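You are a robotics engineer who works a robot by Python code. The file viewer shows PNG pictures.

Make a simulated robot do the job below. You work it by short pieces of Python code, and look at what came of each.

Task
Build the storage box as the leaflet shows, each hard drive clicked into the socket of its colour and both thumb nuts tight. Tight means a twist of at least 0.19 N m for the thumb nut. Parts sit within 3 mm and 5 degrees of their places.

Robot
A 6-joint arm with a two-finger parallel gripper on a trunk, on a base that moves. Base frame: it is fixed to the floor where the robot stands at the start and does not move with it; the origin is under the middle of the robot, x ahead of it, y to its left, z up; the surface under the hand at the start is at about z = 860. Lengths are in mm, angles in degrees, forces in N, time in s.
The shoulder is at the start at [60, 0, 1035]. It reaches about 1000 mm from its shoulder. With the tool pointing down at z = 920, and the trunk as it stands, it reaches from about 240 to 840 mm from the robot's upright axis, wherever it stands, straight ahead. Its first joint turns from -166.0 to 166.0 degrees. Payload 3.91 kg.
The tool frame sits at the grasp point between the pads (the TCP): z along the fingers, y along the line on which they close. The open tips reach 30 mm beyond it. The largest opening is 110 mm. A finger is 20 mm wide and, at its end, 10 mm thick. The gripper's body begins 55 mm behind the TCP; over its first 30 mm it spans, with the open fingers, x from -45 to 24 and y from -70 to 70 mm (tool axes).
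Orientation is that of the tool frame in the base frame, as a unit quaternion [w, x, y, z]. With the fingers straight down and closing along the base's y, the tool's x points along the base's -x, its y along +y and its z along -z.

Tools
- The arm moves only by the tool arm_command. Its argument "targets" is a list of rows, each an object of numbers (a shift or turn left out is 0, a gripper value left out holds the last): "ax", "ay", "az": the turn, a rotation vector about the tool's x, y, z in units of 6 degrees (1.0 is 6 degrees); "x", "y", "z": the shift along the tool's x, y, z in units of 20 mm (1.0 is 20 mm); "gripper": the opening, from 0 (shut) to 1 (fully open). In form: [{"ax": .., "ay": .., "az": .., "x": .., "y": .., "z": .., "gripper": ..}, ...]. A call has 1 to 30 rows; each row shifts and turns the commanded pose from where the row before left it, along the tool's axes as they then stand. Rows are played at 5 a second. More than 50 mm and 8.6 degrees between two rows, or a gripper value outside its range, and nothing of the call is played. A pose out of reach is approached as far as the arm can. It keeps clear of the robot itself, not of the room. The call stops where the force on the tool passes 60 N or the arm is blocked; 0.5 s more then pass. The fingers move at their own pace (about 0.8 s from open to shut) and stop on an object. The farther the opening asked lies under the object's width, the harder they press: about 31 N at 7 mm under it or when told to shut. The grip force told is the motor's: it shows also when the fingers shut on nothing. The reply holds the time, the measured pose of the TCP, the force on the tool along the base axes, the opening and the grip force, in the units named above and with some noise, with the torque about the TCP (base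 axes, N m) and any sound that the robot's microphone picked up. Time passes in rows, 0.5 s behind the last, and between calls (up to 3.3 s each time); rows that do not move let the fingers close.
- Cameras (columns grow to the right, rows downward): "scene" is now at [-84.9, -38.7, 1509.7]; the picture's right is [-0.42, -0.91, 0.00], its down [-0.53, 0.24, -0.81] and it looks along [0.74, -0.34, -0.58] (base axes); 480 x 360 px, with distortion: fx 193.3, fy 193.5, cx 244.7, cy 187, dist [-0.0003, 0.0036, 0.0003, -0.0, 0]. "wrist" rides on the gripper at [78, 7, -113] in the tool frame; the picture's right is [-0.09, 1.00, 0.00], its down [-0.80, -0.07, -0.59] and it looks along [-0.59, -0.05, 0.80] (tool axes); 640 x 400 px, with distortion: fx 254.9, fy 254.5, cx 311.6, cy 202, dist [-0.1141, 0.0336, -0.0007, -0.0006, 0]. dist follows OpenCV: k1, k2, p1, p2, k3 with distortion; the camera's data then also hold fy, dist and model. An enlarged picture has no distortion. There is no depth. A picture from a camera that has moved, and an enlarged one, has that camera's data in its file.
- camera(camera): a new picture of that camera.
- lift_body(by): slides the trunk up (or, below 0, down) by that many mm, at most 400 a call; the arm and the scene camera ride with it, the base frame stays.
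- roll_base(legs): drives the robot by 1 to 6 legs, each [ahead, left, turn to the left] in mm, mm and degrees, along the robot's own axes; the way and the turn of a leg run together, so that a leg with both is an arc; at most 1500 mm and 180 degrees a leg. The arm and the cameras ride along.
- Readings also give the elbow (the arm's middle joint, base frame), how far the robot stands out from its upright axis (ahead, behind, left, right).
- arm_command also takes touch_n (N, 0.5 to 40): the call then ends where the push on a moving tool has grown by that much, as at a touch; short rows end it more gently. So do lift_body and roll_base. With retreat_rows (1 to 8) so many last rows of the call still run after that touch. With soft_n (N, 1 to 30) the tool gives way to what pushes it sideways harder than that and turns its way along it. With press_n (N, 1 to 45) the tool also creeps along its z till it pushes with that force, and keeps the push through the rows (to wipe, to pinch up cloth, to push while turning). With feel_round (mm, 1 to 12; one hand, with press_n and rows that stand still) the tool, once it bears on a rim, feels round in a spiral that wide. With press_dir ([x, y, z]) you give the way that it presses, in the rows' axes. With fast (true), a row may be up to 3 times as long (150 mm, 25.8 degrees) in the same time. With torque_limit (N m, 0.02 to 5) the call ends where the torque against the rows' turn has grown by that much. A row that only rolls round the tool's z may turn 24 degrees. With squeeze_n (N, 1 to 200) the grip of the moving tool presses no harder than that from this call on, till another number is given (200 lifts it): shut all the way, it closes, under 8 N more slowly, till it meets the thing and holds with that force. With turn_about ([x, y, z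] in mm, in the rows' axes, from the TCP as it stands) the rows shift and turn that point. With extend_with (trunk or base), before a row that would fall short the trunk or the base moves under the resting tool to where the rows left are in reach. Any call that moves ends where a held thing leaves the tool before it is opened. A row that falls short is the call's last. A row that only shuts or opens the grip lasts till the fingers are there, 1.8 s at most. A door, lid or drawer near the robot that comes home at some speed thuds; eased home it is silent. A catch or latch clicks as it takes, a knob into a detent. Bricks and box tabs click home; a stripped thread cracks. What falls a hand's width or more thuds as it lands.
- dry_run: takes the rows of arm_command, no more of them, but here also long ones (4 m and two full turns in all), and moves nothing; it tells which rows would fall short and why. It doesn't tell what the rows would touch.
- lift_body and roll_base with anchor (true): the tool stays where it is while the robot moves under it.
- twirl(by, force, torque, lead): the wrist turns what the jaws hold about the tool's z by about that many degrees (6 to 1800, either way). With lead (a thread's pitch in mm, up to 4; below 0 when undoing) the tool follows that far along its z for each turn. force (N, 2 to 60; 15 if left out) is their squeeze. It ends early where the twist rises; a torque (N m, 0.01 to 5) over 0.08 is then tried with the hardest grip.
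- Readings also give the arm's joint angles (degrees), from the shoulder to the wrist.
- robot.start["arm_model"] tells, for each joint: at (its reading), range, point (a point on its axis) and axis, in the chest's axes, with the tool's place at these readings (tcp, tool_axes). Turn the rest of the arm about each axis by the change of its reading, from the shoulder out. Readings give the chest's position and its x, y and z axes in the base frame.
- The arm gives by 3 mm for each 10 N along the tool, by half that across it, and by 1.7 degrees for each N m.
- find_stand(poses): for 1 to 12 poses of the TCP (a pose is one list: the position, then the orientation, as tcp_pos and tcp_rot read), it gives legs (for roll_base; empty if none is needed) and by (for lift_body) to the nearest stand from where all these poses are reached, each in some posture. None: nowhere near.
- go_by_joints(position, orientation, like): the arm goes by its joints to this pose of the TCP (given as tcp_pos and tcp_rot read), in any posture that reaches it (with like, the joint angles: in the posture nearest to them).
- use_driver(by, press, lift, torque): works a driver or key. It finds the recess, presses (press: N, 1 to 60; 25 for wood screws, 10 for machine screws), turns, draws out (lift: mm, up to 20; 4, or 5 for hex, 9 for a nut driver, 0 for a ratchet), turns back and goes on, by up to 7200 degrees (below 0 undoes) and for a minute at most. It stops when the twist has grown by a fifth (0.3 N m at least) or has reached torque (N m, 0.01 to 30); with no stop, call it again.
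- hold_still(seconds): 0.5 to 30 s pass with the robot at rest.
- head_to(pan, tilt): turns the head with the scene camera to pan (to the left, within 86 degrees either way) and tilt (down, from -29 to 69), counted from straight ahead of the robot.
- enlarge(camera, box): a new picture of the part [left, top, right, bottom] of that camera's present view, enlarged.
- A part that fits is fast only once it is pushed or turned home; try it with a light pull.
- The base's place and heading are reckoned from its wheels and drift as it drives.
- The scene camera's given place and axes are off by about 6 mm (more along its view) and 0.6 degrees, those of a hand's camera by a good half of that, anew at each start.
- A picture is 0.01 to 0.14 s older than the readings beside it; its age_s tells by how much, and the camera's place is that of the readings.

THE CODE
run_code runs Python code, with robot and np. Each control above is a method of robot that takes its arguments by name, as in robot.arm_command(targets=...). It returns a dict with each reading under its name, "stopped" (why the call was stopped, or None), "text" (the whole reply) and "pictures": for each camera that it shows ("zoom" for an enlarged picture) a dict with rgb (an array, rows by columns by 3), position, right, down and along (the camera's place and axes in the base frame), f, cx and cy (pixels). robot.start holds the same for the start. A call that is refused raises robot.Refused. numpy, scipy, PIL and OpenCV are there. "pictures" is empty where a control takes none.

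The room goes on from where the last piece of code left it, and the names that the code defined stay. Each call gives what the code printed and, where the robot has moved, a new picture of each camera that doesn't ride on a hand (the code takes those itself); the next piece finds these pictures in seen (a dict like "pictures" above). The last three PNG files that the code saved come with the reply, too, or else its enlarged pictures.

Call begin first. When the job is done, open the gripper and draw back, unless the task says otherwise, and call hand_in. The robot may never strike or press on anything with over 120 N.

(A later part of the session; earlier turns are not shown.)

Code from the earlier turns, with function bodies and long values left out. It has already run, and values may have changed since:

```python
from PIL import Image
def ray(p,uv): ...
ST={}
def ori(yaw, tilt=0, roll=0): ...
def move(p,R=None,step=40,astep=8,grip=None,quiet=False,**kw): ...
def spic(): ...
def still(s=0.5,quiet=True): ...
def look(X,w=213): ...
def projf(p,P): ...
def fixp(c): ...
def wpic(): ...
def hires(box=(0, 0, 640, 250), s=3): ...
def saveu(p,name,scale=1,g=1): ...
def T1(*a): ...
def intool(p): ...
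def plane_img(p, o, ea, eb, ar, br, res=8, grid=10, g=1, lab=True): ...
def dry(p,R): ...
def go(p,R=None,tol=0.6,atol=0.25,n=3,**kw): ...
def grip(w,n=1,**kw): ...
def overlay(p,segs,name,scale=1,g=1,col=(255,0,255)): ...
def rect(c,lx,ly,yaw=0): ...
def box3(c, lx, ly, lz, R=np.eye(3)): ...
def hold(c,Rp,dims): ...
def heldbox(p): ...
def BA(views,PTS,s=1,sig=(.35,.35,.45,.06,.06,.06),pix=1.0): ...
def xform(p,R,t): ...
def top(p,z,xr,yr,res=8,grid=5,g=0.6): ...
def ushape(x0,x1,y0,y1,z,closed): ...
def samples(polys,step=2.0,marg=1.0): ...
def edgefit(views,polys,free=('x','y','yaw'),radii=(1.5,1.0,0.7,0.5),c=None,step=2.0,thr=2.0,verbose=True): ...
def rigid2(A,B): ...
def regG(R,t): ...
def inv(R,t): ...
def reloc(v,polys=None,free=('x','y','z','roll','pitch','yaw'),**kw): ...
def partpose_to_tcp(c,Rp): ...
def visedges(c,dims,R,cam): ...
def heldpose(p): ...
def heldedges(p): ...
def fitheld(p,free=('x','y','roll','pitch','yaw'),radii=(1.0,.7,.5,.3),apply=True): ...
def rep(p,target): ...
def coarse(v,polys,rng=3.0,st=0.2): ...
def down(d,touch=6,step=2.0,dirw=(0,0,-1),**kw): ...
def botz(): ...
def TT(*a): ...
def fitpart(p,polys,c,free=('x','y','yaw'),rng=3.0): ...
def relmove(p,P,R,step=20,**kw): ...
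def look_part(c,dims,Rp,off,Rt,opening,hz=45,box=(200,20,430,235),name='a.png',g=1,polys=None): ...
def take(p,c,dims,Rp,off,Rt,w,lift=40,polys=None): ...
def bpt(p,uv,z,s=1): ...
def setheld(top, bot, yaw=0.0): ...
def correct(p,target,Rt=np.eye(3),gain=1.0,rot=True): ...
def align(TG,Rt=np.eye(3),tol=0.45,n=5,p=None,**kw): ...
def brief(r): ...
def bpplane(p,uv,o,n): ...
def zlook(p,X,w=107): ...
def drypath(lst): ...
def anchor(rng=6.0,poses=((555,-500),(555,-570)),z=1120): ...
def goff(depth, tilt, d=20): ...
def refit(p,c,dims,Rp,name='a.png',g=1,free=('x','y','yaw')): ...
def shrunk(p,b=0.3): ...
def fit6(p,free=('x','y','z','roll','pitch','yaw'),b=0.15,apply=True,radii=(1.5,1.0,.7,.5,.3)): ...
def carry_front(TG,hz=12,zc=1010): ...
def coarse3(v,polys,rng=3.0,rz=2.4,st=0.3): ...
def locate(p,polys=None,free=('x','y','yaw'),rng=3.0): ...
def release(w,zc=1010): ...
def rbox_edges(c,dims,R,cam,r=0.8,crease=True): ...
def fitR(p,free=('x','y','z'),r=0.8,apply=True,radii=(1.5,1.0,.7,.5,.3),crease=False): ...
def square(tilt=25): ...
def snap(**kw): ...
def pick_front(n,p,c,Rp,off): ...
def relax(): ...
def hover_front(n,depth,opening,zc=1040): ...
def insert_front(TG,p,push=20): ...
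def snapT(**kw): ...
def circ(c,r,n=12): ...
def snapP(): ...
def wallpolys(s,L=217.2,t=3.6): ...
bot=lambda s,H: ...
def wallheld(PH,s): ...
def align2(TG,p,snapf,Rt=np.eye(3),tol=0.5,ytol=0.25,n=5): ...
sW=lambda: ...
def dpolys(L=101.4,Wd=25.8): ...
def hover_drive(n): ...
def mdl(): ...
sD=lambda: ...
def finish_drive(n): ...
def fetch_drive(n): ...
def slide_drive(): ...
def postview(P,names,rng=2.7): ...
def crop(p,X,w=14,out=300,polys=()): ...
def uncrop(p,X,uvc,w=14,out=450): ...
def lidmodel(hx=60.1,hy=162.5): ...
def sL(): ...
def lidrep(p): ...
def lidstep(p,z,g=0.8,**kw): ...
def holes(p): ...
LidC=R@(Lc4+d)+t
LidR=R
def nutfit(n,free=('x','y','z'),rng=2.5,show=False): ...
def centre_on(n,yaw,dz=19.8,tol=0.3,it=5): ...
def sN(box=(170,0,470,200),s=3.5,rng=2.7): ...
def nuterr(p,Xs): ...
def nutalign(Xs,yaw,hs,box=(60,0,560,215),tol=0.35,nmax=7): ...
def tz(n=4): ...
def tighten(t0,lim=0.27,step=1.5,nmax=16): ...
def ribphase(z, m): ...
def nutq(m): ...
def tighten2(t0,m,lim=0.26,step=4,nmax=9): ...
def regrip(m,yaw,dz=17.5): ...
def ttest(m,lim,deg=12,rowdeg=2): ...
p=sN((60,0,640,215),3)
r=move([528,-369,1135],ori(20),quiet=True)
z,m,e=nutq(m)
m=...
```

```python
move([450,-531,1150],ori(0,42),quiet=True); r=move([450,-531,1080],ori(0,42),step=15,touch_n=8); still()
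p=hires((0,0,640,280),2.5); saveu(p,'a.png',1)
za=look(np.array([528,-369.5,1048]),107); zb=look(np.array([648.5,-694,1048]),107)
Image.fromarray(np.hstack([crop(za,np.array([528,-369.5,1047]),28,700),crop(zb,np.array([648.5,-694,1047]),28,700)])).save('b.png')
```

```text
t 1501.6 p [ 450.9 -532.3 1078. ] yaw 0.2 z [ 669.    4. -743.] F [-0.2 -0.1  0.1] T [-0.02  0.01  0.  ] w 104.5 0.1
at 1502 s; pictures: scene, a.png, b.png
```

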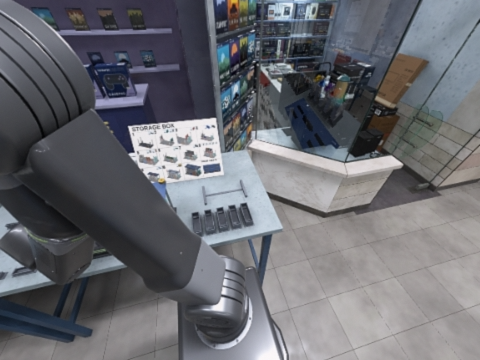

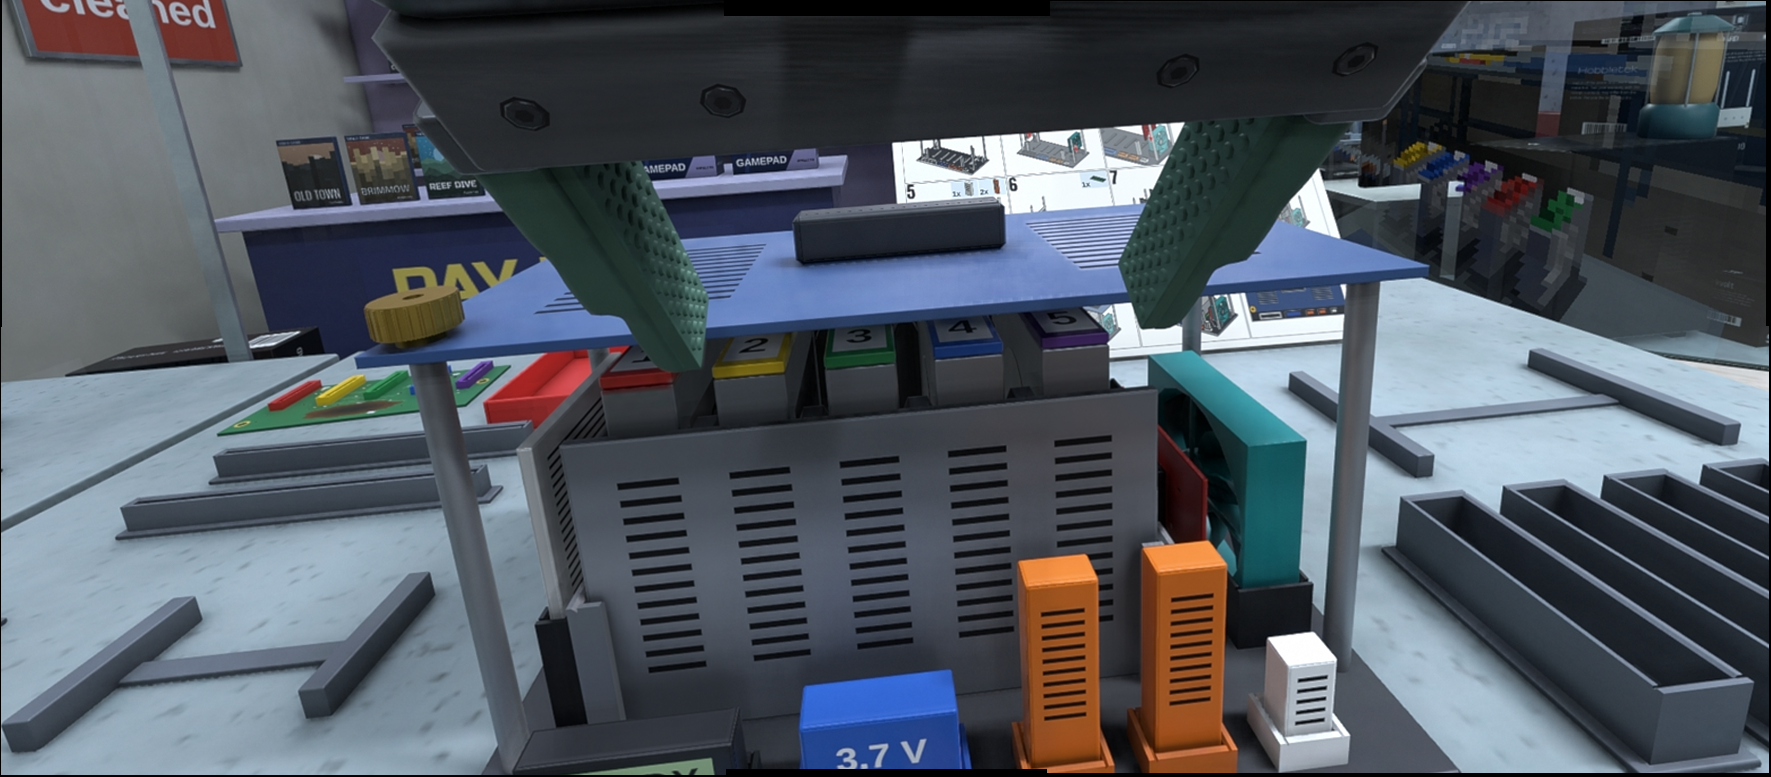

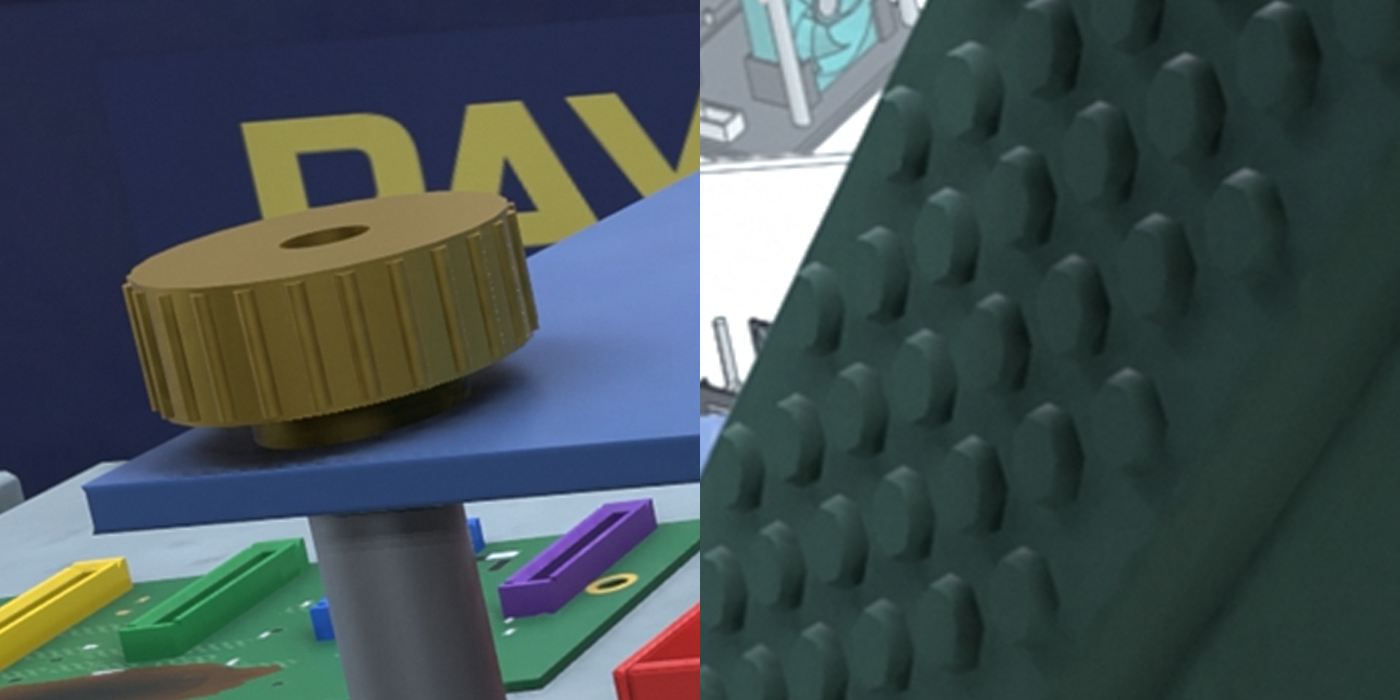

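```python
grip(20,n=3,quiet=True)
def nutside(n):
    z=look(n-[0,0,8],107)
    return z
za=nutside(np.array([528,-369.5,1057.]))
move([450,-531,1150],ori(0,42),step=20,quiet=True); move([600,-800,1150],ori(30,42),quiet=True); r=move([600,-800,1075],ori(30,45),step=15,touch_n=8); still()
zb=nutside(np.array([648.5,-694,1057.])); p=wpic(); saveu(p,'a.png',2)
Image.fromarray(np.hstack([crop(za,np.array([528,-369.5,1047]),22,800),crop(zb,np.array([648.5,-694,1047]),22,800)])).save('b.png')
```

```text
t 1512.0 p [ 601.  -801.7 1073.3] yaw 30.0 z [ 612.  348. -710.] F [ 0.2 -0.2  0.3] T [-0.    0.    0.01] w 19.9 0.0
at 1513 s; pictures: scene, a.png, b.png
```

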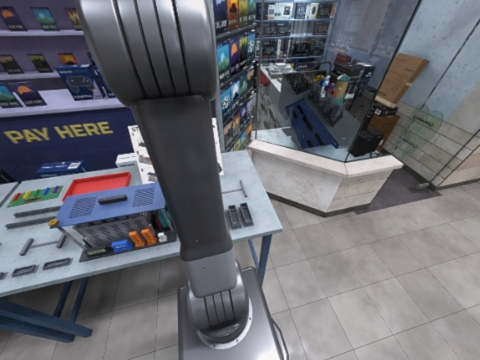

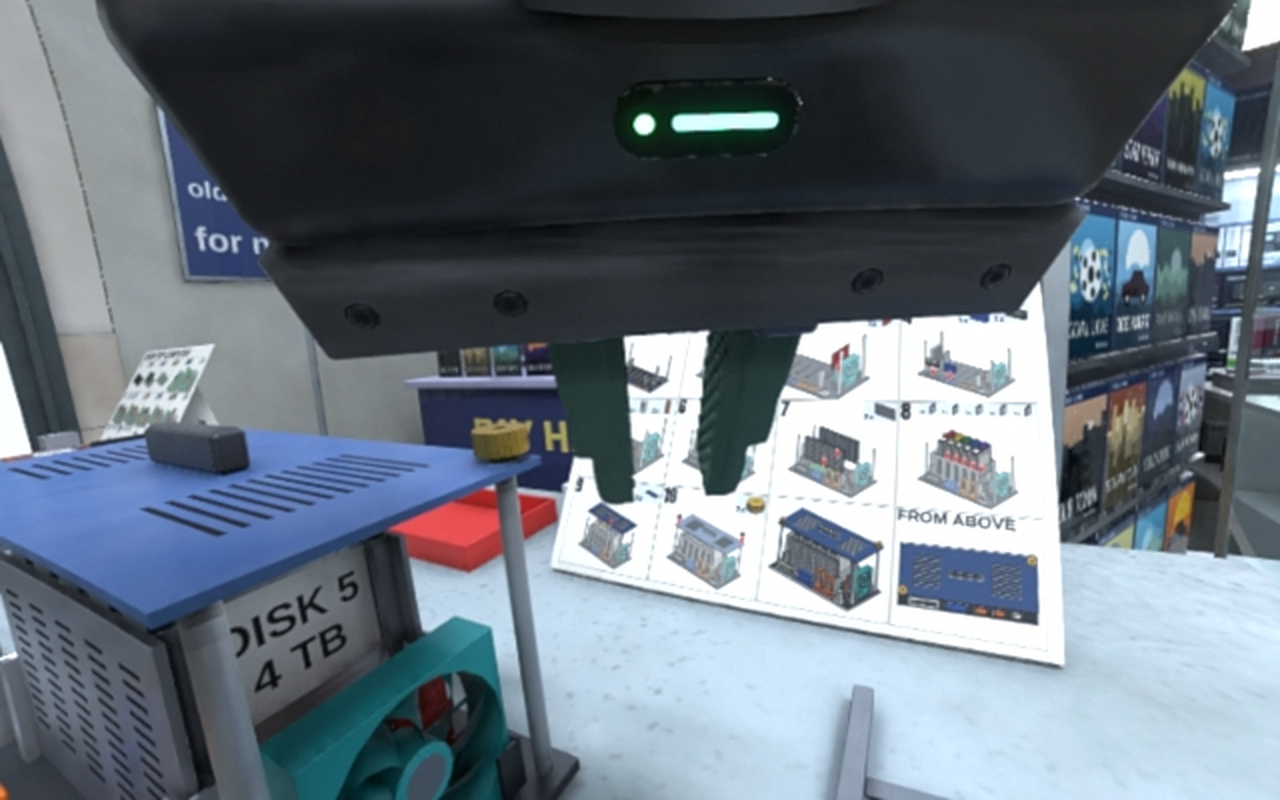

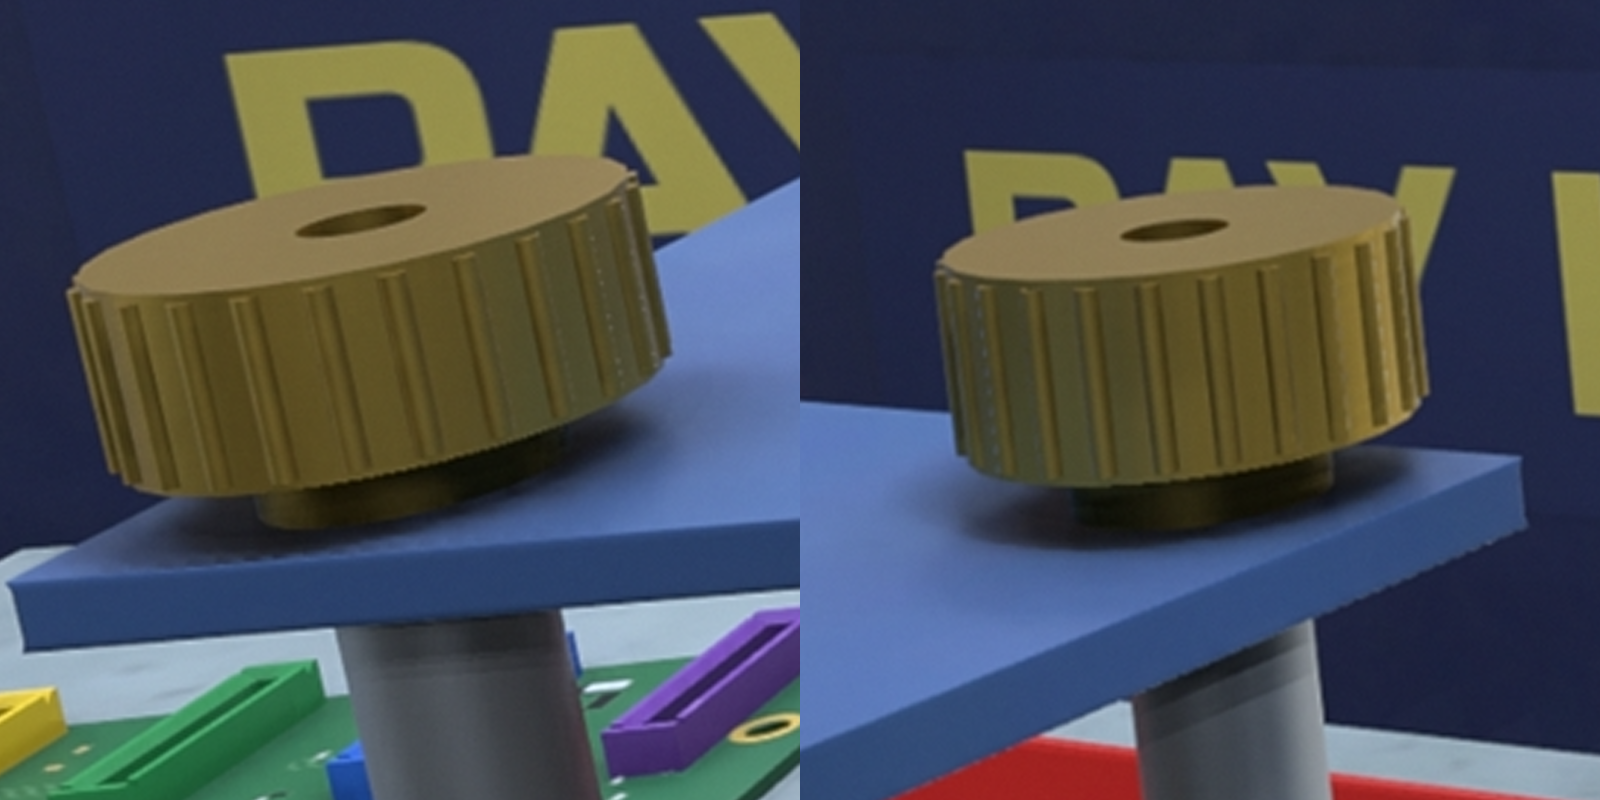

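```python
def gap(z,X,corner_uv,corner_xy,nutxy,top_uv,collar_front_uv,collar_w):
    # ray helpers in crop coordinates
    def ry(uv): return ray(*uncrop(z,X,uv,22,800))
    def zat(uv,xy):
        o,v=ry(uv); t=((np.array(xy)-o[:2])@v[:2])/(v[:2]@v[:2]); P=o+v*t; return P
    C=zat(corner_uv,corner_xy); sh=C[:2]-np.array(corner_xy); n=np.array(nutxy)+sh
    T=zat(top_uv,n); u=(z['position'][:2]-n); u/=np.linalg.norm(u)
    r=np.linalg.norm(zat(collar_w[0],n)[:2]-zat(collar_w[1],n)[:2])/2
    B=zat(collar_front_uv,n+u*r)
    print('lid corner z %.2f'%C[2],'nut top above lid %.2f'%(T[2]-C[2]),'lateral',(T[:2]-n).round(1),'collar r %.1f'%r,'collar bottom above lid %.2f'%(B[2]-C[2]))
cF=(LidC+LidR@[-72.1,175.5,0])[:2]; cB=(LidC+LidR@[72.1,-175.5,0])[:2]
gap(za,np.array([528,-369.5,1047]),(10,583),cF,(528.72,-369.03),(361,220),(415,518),[(258,508),(570,452)])
gap(zb,np.array([648.5,-694,1047]),(1520-800,457),cB,(649.42,-694.2),(1175-800,230),(1206-800,524),[(1073-800,508),(1336-800,482)])
```

```text
lid corner z 1042.03 nut top above lid 15.14 lateral [ 0.  -0.1] collar r 6.9 collar bottom above lid -0.10
lid corner z 1041.58 nut top above lid 14.91 lateral [-0.1  0.1] collar r 7.0 collar bottom above lid 0.04
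at 1513 s; pictures: none, as the robot has not moved
```

```python
move([570,-830,1170],ori(30,42),step=20,quiet=True); move([470,-980,1200],ori(0),grip=110); still()
robot.head_to(pan=25,tilt=40)
s_=spic(); uv=projf(s_,np.array([590,-531,950.]))[0]; print(uv)
zz=robot.enlarge(camera='scene',box=[uv[0]-70,uv[1]-55,uv[0]+70,uv[1]+50])['pictures']['zoom']['rgb']; Image.fromarray(zz).resize((1200,900),Image.LANCZOS).save('a.png')
```

```text
t 1516.7 p [ 469.7 -979.5 1198.2] yaw -0.1 z [    8.     1. -1000.] F [-0.4  0.6  0.3] T [-0.03  0.   -0.03] w 110.1 0.1  
[242.34 203.86]
at 1519 s; pictures: scene, a.png
```

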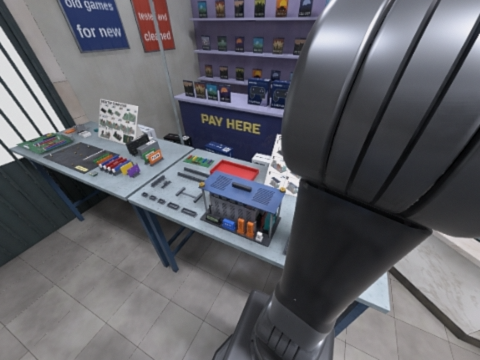

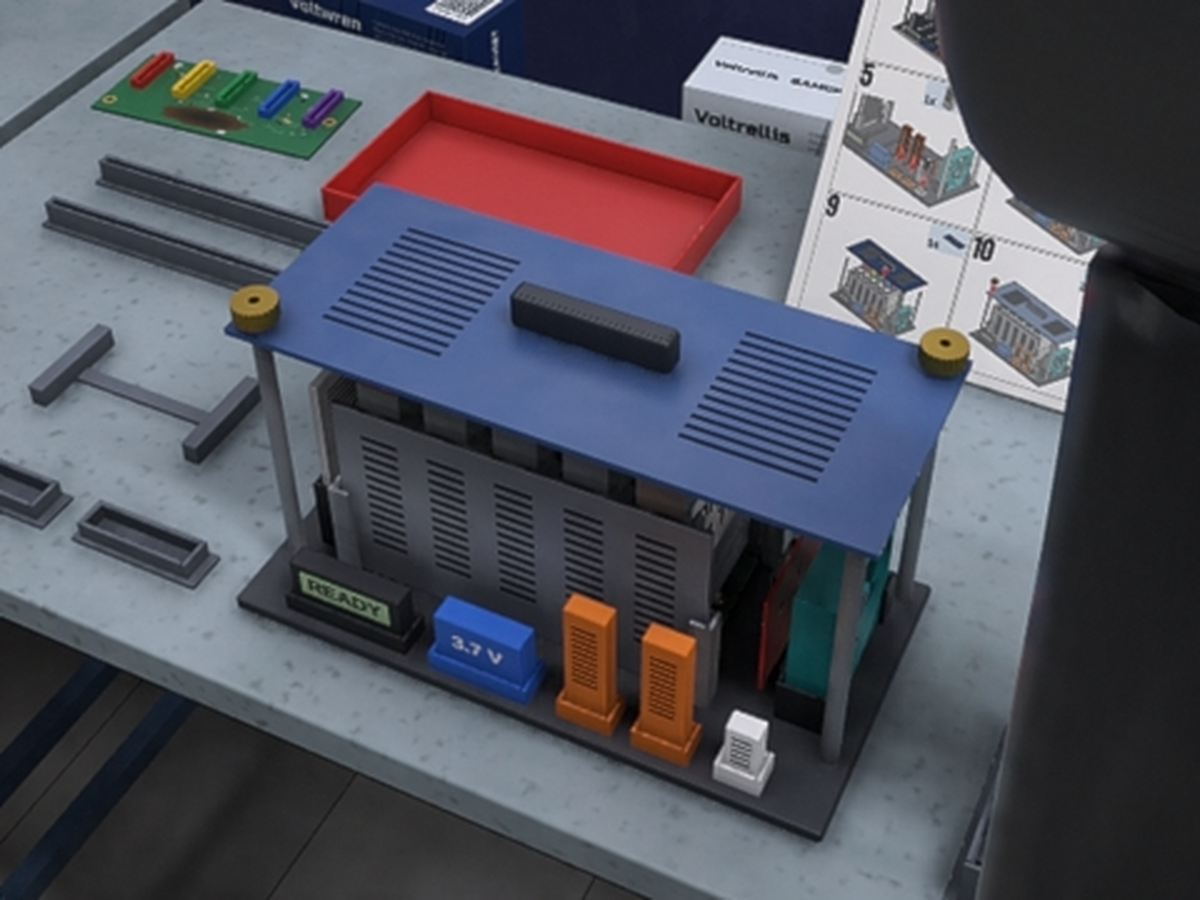

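Request:
hand_in()

```text
Handed in.
```

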